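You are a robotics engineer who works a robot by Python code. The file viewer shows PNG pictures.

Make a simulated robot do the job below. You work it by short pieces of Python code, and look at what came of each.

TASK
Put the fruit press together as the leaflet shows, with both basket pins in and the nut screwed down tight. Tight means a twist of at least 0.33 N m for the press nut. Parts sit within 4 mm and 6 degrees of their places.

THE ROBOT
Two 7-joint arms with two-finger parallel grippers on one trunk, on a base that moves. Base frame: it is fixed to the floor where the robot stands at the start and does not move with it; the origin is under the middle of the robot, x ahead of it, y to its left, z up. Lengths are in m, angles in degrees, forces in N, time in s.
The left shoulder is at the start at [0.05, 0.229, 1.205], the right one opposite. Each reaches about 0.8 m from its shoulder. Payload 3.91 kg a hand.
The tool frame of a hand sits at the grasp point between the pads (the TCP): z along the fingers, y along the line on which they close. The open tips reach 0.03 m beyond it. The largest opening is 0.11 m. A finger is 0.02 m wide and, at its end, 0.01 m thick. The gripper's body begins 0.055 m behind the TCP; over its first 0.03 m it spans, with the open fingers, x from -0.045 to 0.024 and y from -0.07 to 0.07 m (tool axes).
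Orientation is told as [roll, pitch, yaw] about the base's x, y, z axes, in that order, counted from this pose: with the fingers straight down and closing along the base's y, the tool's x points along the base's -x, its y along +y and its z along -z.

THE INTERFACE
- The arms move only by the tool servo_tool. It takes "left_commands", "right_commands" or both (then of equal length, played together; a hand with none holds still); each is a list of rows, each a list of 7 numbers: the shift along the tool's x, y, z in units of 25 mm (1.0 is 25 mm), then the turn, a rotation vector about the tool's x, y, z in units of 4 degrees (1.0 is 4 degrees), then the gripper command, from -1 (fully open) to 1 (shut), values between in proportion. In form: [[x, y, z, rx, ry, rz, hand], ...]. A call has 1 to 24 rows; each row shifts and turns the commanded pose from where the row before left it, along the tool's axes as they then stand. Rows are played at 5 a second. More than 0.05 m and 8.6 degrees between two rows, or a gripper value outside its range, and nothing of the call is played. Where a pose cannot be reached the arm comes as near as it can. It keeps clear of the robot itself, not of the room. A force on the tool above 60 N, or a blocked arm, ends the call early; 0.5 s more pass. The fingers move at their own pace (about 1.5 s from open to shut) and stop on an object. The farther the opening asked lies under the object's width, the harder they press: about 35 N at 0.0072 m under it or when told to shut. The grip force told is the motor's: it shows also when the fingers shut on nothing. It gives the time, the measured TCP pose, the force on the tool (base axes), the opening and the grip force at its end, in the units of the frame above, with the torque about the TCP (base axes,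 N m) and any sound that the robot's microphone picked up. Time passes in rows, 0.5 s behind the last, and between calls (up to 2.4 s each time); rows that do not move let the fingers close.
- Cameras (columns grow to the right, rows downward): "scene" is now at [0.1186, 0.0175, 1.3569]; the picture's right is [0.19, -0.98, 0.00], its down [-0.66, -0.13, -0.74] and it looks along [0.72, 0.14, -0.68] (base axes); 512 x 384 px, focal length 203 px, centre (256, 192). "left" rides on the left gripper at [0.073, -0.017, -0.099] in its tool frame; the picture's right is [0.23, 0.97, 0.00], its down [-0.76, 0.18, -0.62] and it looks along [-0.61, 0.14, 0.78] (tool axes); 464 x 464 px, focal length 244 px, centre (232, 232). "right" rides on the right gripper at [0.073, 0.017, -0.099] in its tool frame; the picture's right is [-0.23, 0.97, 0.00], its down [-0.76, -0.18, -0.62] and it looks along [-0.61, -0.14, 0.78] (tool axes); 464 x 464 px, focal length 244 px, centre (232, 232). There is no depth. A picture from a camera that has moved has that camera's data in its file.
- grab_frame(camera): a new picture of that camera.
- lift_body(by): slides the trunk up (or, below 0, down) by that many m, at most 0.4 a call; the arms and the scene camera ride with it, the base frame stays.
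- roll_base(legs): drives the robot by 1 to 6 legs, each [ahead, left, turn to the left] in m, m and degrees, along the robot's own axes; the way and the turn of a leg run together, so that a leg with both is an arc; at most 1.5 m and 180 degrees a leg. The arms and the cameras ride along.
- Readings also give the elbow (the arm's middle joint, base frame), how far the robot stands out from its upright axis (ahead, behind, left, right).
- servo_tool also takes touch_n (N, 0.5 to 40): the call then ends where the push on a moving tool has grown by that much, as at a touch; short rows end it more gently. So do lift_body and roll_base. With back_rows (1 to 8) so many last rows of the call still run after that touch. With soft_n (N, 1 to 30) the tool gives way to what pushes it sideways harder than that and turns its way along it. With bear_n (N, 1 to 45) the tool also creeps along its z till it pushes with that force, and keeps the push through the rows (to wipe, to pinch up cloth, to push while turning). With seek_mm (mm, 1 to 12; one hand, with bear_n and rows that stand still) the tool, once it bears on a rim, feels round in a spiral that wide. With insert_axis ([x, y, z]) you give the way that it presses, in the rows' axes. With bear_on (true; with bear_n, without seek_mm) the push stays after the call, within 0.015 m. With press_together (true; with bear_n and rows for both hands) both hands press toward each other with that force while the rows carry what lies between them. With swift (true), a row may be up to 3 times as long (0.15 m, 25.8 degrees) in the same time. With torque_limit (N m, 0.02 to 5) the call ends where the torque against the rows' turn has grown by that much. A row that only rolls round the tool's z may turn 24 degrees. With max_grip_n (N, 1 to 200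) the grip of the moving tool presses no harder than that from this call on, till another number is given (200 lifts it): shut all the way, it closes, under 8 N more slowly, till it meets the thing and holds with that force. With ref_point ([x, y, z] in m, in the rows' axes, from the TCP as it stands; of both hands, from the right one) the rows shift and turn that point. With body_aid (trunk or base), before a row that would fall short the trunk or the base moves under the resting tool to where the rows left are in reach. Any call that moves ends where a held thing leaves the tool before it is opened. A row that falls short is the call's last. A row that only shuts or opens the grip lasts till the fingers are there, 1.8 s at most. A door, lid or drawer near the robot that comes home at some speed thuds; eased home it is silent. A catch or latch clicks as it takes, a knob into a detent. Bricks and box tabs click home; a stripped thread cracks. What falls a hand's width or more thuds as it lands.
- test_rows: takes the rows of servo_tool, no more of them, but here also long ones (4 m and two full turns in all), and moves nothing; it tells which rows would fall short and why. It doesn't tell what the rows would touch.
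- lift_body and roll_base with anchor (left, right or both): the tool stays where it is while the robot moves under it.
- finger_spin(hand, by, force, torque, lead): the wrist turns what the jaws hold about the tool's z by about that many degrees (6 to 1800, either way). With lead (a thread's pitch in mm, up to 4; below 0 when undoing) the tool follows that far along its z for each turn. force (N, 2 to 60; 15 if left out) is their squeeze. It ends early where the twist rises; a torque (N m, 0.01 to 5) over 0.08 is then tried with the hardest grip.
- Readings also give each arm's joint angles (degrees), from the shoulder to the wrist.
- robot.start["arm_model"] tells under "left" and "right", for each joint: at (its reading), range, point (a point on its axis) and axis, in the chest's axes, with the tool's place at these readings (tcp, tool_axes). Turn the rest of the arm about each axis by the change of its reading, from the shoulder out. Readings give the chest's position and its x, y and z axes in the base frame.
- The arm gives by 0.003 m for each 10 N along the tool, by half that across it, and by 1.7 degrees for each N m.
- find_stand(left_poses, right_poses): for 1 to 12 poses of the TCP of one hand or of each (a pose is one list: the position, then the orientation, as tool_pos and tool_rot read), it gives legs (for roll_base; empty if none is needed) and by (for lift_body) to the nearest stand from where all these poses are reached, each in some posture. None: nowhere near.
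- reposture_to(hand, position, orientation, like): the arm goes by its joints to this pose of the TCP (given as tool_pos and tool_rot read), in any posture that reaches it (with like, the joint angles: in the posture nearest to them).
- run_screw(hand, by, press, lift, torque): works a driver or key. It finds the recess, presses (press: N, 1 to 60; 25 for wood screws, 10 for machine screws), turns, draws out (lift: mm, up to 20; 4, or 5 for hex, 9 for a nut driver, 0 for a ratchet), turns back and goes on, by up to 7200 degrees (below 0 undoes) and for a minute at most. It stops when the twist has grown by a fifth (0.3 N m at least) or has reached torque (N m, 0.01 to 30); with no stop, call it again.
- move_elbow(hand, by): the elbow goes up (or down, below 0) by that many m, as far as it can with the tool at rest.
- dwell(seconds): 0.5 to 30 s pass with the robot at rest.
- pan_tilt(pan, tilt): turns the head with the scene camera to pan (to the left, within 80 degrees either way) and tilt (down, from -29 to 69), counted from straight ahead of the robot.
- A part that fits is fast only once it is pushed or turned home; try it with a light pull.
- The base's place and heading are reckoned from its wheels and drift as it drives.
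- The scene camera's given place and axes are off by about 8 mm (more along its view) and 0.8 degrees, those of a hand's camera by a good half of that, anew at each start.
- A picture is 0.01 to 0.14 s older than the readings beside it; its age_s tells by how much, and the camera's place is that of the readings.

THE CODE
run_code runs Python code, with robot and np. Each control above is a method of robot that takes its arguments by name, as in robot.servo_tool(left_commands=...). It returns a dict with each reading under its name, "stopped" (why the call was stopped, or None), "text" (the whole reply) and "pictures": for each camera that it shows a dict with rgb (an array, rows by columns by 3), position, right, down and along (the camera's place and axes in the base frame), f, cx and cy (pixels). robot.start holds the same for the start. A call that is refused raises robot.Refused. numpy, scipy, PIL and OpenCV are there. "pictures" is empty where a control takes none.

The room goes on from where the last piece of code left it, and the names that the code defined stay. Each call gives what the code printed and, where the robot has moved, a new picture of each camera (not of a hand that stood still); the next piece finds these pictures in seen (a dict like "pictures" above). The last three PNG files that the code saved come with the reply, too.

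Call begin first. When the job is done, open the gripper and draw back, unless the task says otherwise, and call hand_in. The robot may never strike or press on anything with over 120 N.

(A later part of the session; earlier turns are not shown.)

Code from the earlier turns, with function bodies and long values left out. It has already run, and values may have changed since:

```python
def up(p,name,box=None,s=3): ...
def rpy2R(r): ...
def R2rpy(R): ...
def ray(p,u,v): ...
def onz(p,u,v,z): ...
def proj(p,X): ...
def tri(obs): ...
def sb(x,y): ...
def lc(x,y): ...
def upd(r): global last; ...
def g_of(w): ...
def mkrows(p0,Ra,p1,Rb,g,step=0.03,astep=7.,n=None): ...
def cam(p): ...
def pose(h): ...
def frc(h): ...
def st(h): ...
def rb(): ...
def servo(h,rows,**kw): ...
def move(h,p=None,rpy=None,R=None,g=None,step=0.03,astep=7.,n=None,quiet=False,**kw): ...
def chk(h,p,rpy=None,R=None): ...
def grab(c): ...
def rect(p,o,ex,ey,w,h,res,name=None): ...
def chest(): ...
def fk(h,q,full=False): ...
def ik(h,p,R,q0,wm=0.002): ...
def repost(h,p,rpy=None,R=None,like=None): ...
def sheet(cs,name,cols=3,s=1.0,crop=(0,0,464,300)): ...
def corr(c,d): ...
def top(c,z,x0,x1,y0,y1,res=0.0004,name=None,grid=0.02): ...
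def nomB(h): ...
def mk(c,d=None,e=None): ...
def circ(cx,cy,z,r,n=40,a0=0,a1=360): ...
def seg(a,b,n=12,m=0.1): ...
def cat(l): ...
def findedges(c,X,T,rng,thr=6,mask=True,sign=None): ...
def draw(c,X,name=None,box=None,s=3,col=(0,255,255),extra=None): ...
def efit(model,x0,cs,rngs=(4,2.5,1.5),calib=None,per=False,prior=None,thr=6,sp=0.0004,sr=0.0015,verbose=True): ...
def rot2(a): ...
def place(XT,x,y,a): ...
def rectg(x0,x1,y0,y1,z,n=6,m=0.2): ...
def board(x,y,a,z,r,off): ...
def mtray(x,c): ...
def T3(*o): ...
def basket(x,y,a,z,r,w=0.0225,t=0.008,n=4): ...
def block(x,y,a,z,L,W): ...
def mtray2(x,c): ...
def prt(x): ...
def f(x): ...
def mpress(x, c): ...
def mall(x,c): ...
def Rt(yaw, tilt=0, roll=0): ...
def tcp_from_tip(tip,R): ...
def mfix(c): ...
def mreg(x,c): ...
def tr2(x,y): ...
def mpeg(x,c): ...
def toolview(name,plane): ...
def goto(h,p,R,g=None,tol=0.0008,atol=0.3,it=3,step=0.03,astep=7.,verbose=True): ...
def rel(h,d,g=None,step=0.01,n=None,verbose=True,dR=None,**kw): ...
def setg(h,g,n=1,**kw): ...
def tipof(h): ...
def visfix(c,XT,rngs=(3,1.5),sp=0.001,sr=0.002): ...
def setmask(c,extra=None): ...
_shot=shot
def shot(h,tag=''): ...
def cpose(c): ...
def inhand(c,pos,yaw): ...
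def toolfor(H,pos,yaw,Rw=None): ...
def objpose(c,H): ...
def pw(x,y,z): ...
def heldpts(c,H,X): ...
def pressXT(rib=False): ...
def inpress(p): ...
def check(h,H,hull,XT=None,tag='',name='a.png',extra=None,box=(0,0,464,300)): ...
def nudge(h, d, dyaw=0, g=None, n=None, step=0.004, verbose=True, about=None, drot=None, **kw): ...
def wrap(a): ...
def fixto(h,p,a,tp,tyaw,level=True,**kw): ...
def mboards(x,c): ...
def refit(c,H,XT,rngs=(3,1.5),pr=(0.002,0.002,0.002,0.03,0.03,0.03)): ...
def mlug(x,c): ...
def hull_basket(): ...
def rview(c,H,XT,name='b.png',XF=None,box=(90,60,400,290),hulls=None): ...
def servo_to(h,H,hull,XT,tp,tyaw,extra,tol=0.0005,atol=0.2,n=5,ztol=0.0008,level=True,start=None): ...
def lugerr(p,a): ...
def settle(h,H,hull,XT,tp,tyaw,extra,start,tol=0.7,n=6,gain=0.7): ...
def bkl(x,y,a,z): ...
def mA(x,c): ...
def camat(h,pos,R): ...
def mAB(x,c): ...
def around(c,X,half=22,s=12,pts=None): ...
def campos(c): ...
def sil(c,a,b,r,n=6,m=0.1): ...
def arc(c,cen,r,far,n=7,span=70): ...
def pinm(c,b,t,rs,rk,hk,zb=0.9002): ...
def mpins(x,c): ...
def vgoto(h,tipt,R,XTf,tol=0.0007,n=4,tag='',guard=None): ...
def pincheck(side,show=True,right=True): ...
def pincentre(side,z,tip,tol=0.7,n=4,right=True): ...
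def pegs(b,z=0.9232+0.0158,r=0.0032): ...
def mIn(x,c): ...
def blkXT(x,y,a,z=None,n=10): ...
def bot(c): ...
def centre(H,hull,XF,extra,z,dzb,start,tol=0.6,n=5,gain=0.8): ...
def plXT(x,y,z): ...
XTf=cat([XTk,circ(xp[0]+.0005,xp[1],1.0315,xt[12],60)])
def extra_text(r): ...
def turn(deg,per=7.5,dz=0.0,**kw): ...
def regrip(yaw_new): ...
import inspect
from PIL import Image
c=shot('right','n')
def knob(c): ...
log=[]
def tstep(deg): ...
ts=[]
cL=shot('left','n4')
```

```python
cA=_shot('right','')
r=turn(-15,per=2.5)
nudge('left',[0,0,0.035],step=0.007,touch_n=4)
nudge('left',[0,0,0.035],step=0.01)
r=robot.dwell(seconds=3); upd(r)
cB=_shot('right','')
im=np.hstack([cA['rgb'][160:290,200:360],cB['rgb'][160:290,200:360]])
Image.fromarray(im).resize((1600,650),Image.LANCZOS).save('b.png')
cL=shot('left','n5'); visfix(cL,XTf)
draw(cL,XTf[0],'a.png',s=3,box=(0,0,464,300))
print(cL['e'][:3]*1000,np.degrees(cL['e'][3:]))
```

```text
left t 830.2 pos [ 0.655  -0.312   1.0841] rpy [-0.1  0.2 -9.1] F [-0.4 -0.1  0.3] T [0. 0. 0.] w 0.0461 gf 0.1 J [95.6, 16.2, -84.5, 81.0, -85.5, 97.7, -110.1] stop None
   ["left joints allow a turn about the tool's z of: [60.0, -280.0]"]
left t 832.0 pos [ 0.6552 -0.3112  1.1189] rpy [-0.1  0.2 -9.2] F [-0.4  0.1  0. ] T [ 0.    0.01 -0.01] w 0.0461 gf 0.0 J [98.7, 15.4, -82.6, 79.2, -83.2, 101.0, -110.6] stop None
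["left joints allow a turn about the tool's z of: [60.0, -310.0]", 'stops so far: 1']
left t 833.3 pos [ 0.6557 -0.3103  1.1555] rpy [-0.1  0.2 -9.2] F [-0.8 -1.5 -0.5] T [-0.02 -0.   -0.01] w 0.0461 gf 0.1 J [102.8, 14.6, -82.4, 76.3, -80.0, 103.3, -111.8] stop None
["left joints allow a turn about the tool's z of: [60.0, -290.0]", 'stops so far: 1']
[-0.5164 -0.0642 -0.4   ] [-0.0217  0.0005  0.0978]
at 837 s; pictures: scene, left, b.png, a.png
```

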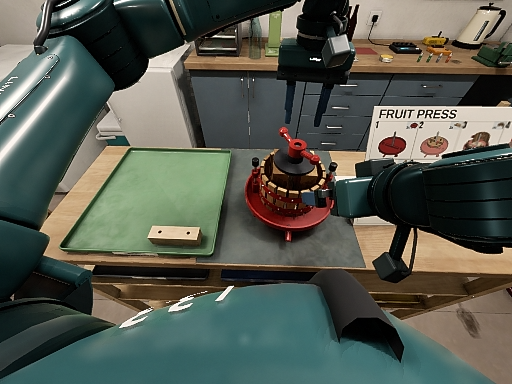

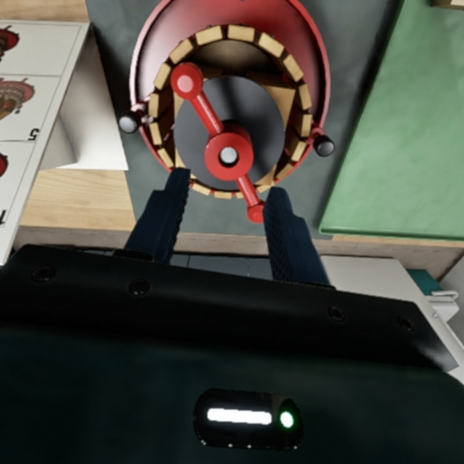

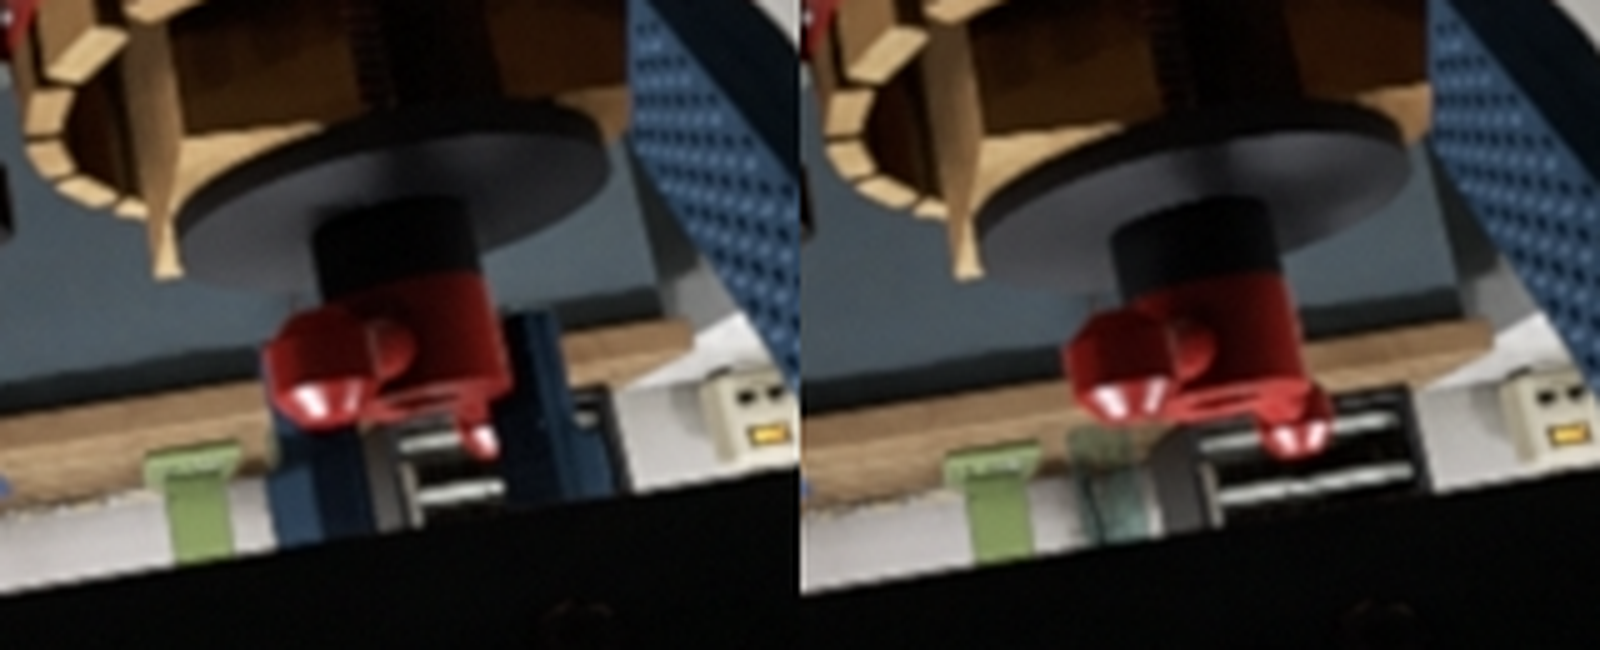

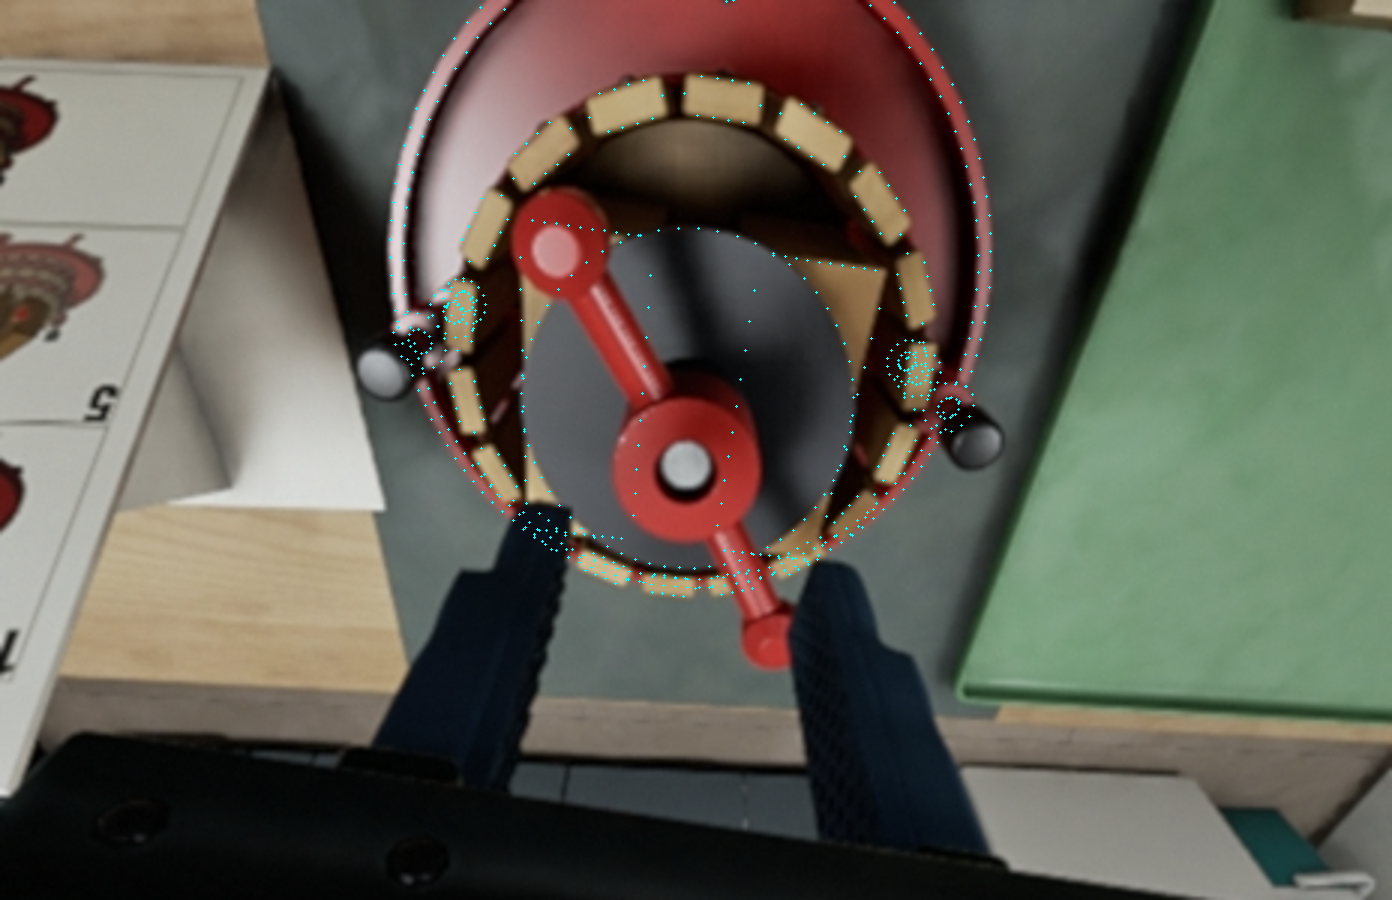

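```python
setg('left',-1.0,n=5)
p,R=pose('left')
goto('left',[0.62,-0.20,1.17],R)
goto('left',[0.56,-0.05,1.16],Rt(0))
st('left')
cB=_shot('right','')
Image.fromarray(cB['rgb'][::-1,::-1][140:464]).resize((1624,1134),Image.LANCZOS).save('b.png')
```

```text
left t 839.2 pos [ 0.6556 -0.3106  1.1555] rpy [-0.1  0.2 -9.2] F [-0.5  0.4  0.7] T [0.02 0.01 0.  ] w 0.1096 gf 0.0 J [102.8, 14.5, -82.4, 76.3, -80.1, 103.3, -111.8] stop None
left t 843.5 pos [ 0.6199 -0.2026  1.1712] rpy [-0.1  0.2 -9.2] F [-0.6  0.2 -0.8] T [0.   0.03 0.01] w 0.1096 gf 0.0 J [107.6, 35.4, -83.9, 99.2, -72.6, 103.4, -108.9] stop None
  err mm [-0.1 -2.6  1.2] []
left t 848.4 pos [ 0.5613 -0.0517  1.1597] rpy [ 0.5 -0.4 -0.1] F [ 0.1 -0.2 -0.5] T [-0.02 -0.02  0.02] w 0.1096 gf 0.0 J [110.6, 65.7, -82.4, 122.6, -68.3, 107.4, -105.9] stop None
  err mm [ 1.3 -1.7 -0.3] []
left t 848.4 pos [ 0.5613 -0.0517  1.1597] rpy [ 0.5 -0.4 -0.1] F [ 0.1 -0.2 -0.5] T [-0.02 -0.02  0.02] w 0.1096 gf 0.0 J [110.6, 65.7, -82.4, 122.6, -68.3, 107.4, -105.9] stop None
at 849 s; pictures: scene, left, b.png
```

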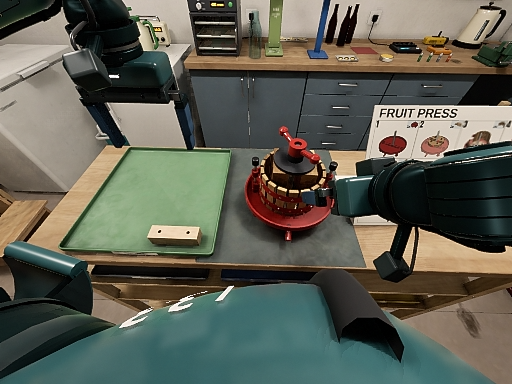

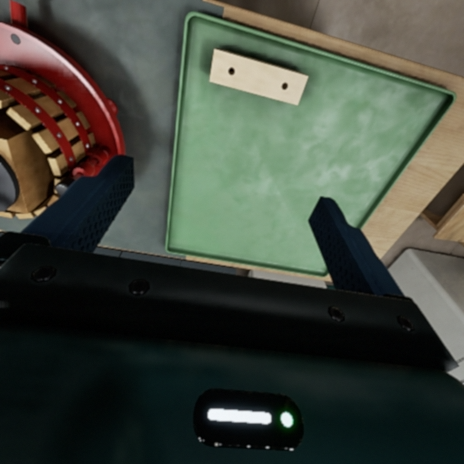

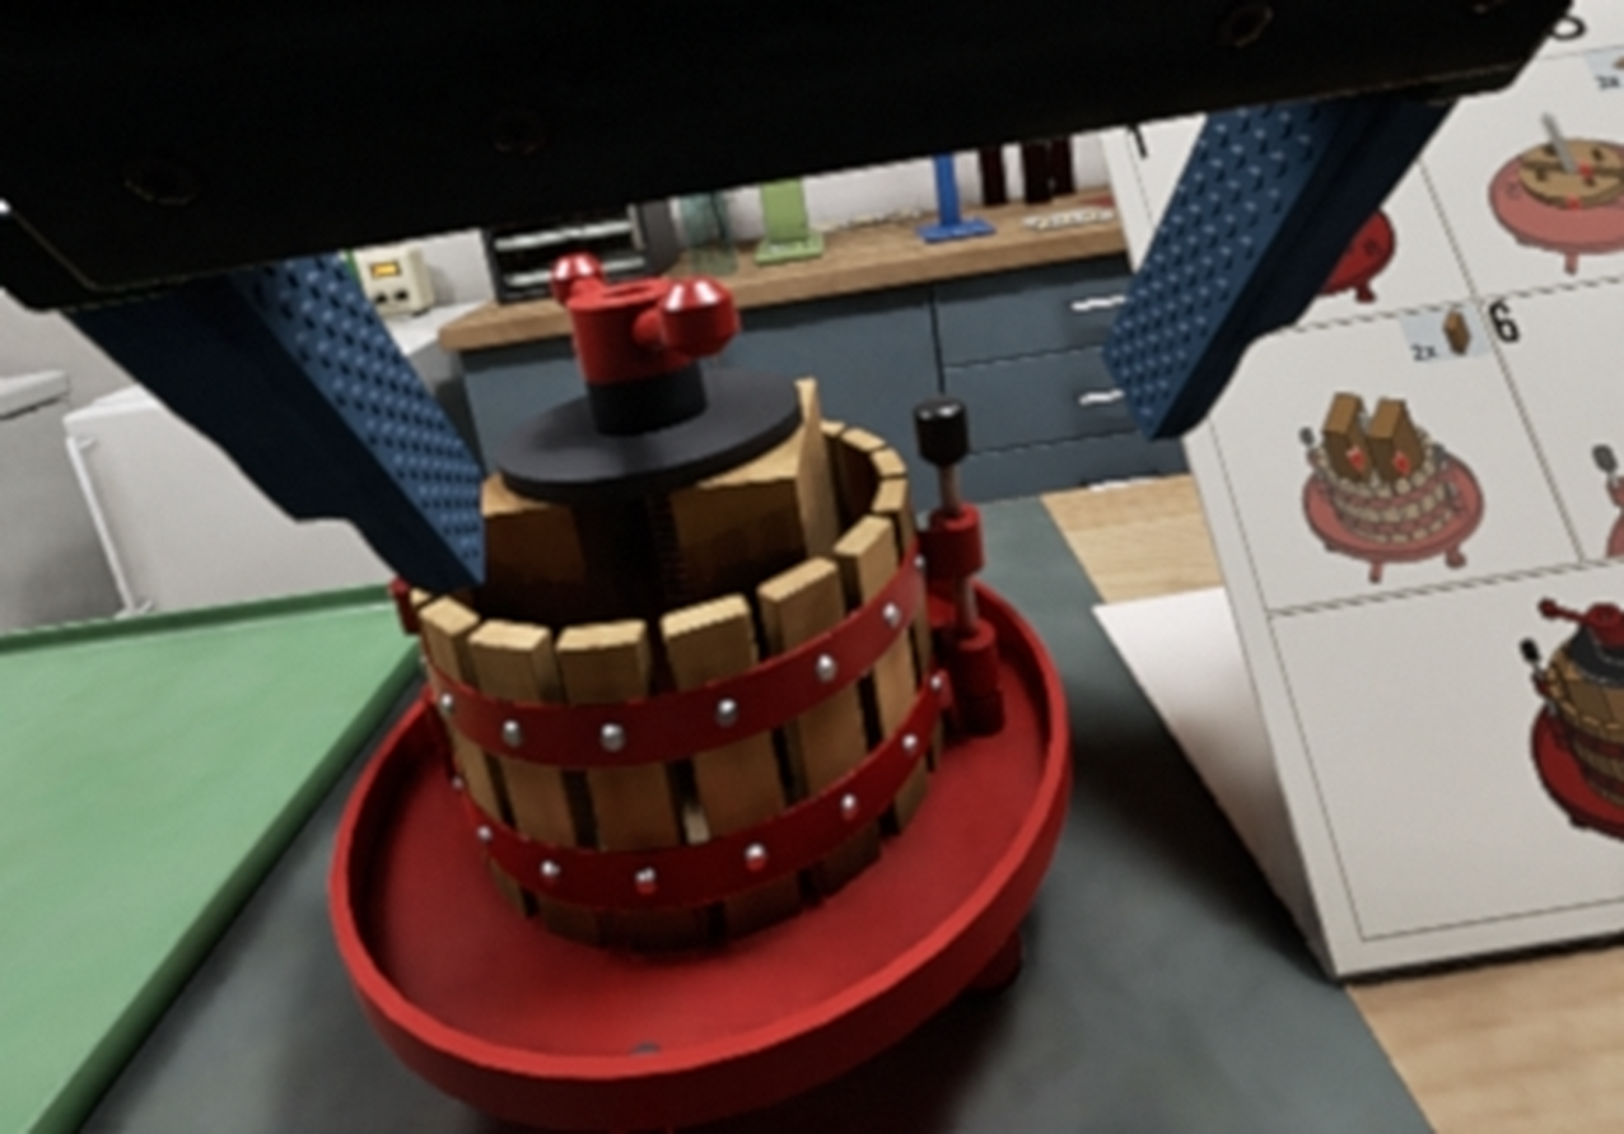

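```python
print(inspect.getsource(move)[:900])
goto('right',[0.475,-0.42,1.11],Rt(6,30),it=0)
goto('right',[0.46,-0.54,1.12],Rt(0,10),it=0)
r=robot.dwell(seconds=2); upd(r); st('left'); st('right')
c=_shot('scene','')
Image.fromarray(c['rgb'][90:280,200:512]).resize((1560,950),Image.LANCZOS).save('b.png')
```

```text
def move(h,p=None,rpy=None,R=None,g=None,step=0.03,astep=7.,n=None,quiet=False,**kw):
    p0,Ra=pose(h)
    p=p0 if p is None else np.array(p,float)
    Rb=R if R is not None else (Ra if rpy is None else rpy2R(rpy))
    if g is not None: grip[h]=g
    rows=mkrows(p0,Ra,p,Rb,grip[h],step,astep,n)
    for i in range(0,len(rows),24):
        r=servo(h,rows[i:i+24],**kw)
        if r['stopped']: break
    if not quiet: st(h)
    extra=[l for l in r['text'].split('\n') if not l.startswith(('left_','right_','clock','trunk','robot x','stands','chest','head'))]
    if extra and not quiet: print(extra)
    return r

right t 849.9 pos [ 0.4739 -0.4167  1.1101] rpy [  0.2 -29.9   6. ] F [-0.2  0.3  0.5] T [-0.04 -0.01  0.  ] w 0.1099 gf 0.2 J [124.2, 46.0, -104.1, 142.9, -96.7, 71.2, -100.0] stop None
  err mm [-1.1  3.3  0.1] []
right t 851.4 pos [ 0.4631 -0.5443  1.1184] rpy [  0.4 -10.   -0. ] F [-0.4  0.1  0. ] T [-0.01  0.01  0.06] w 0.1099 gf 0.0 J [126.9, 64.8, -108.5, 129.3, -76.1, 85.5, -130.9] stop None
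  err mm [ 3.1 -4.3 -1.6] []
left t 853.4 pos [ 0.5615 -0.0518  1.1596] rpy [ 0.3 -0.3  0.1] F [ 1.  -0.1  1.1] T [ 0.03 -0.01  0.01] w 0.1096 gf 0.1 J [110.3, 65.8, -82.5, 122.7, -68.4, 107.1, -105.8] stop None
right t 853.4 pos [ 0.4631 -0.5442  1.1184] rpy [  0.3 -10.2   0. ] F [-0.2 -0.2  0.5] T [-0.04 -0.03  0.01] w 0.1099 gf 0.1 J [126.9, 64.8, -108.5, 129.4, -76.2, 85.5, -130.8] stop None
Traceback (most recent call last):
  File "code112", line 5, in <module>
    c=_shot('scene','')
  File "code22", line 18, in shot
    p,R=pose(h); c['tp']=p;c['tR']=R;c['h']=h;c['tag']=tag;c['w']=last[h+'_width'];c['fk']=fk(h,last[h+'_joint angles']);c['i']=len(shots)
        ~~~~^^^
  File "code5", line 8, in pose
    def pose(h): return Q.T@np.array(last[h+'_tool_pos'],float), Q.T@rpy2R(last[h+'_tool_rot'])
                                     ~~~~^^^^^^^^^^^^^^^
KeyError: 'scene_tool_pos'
at 854 s; pictures: scene, right
```

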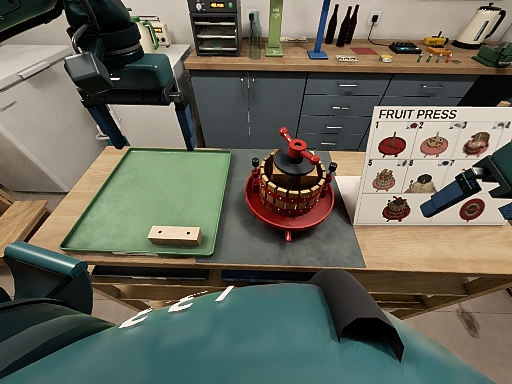

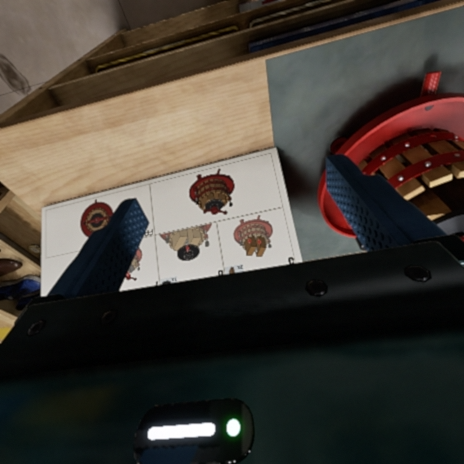

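```python
c=seen['scene']
Image.fromarray(c['rgb'][90:280,200:512]).resize((1560,950),Image.LANCZOS).save('b.png')
```

```text
at 854 s; pictures: b.png
```

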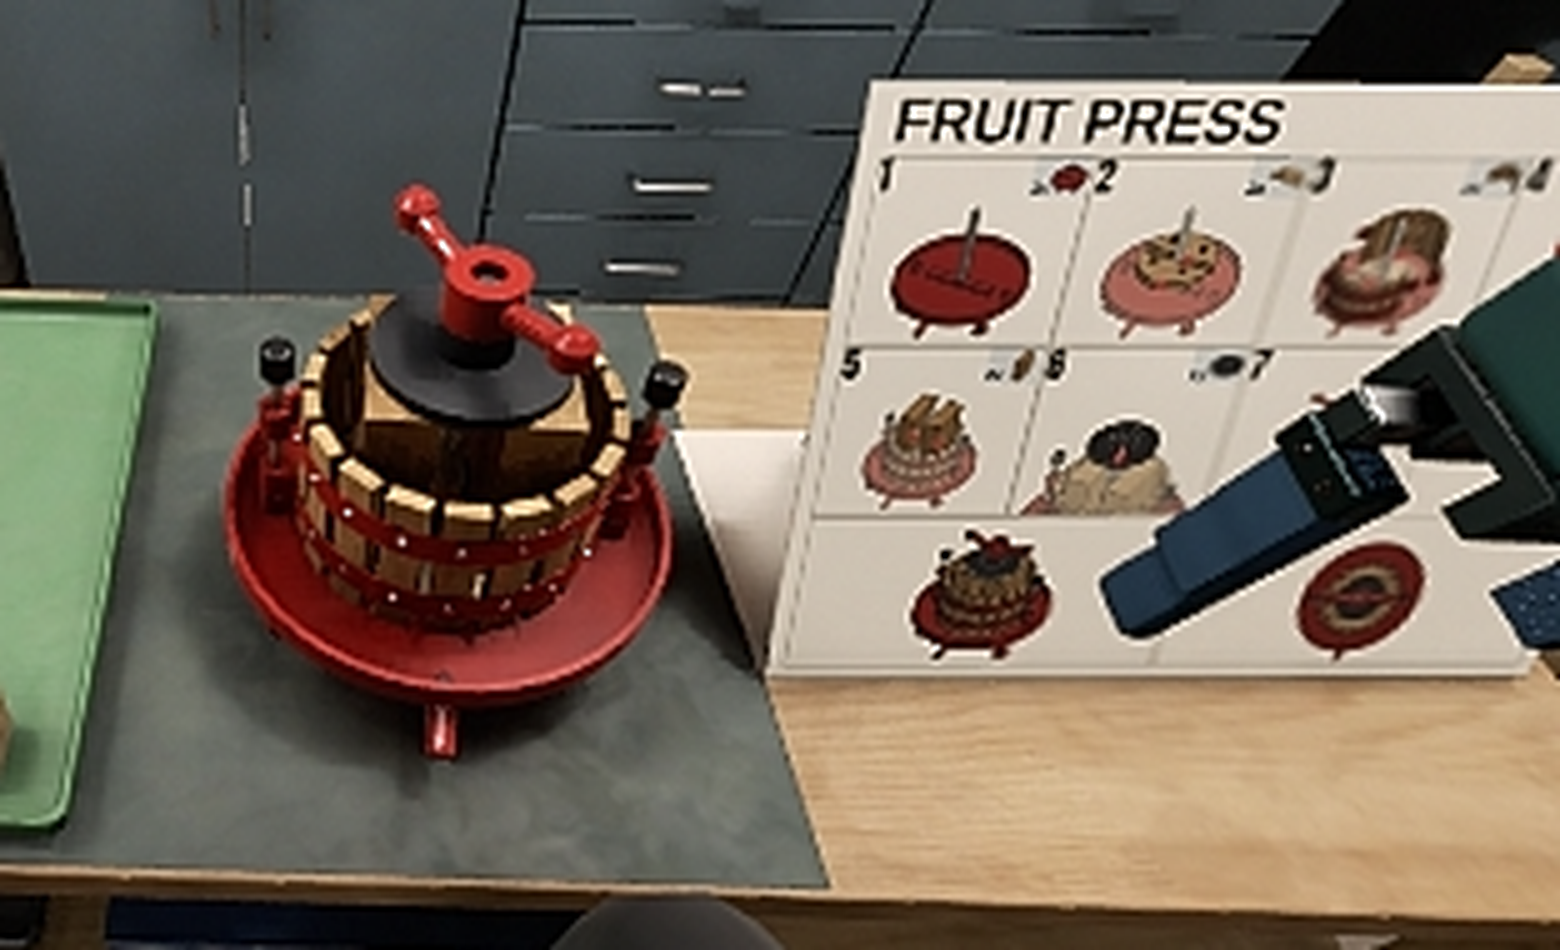

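Request:
hand_in()

```text
Handed in.
```

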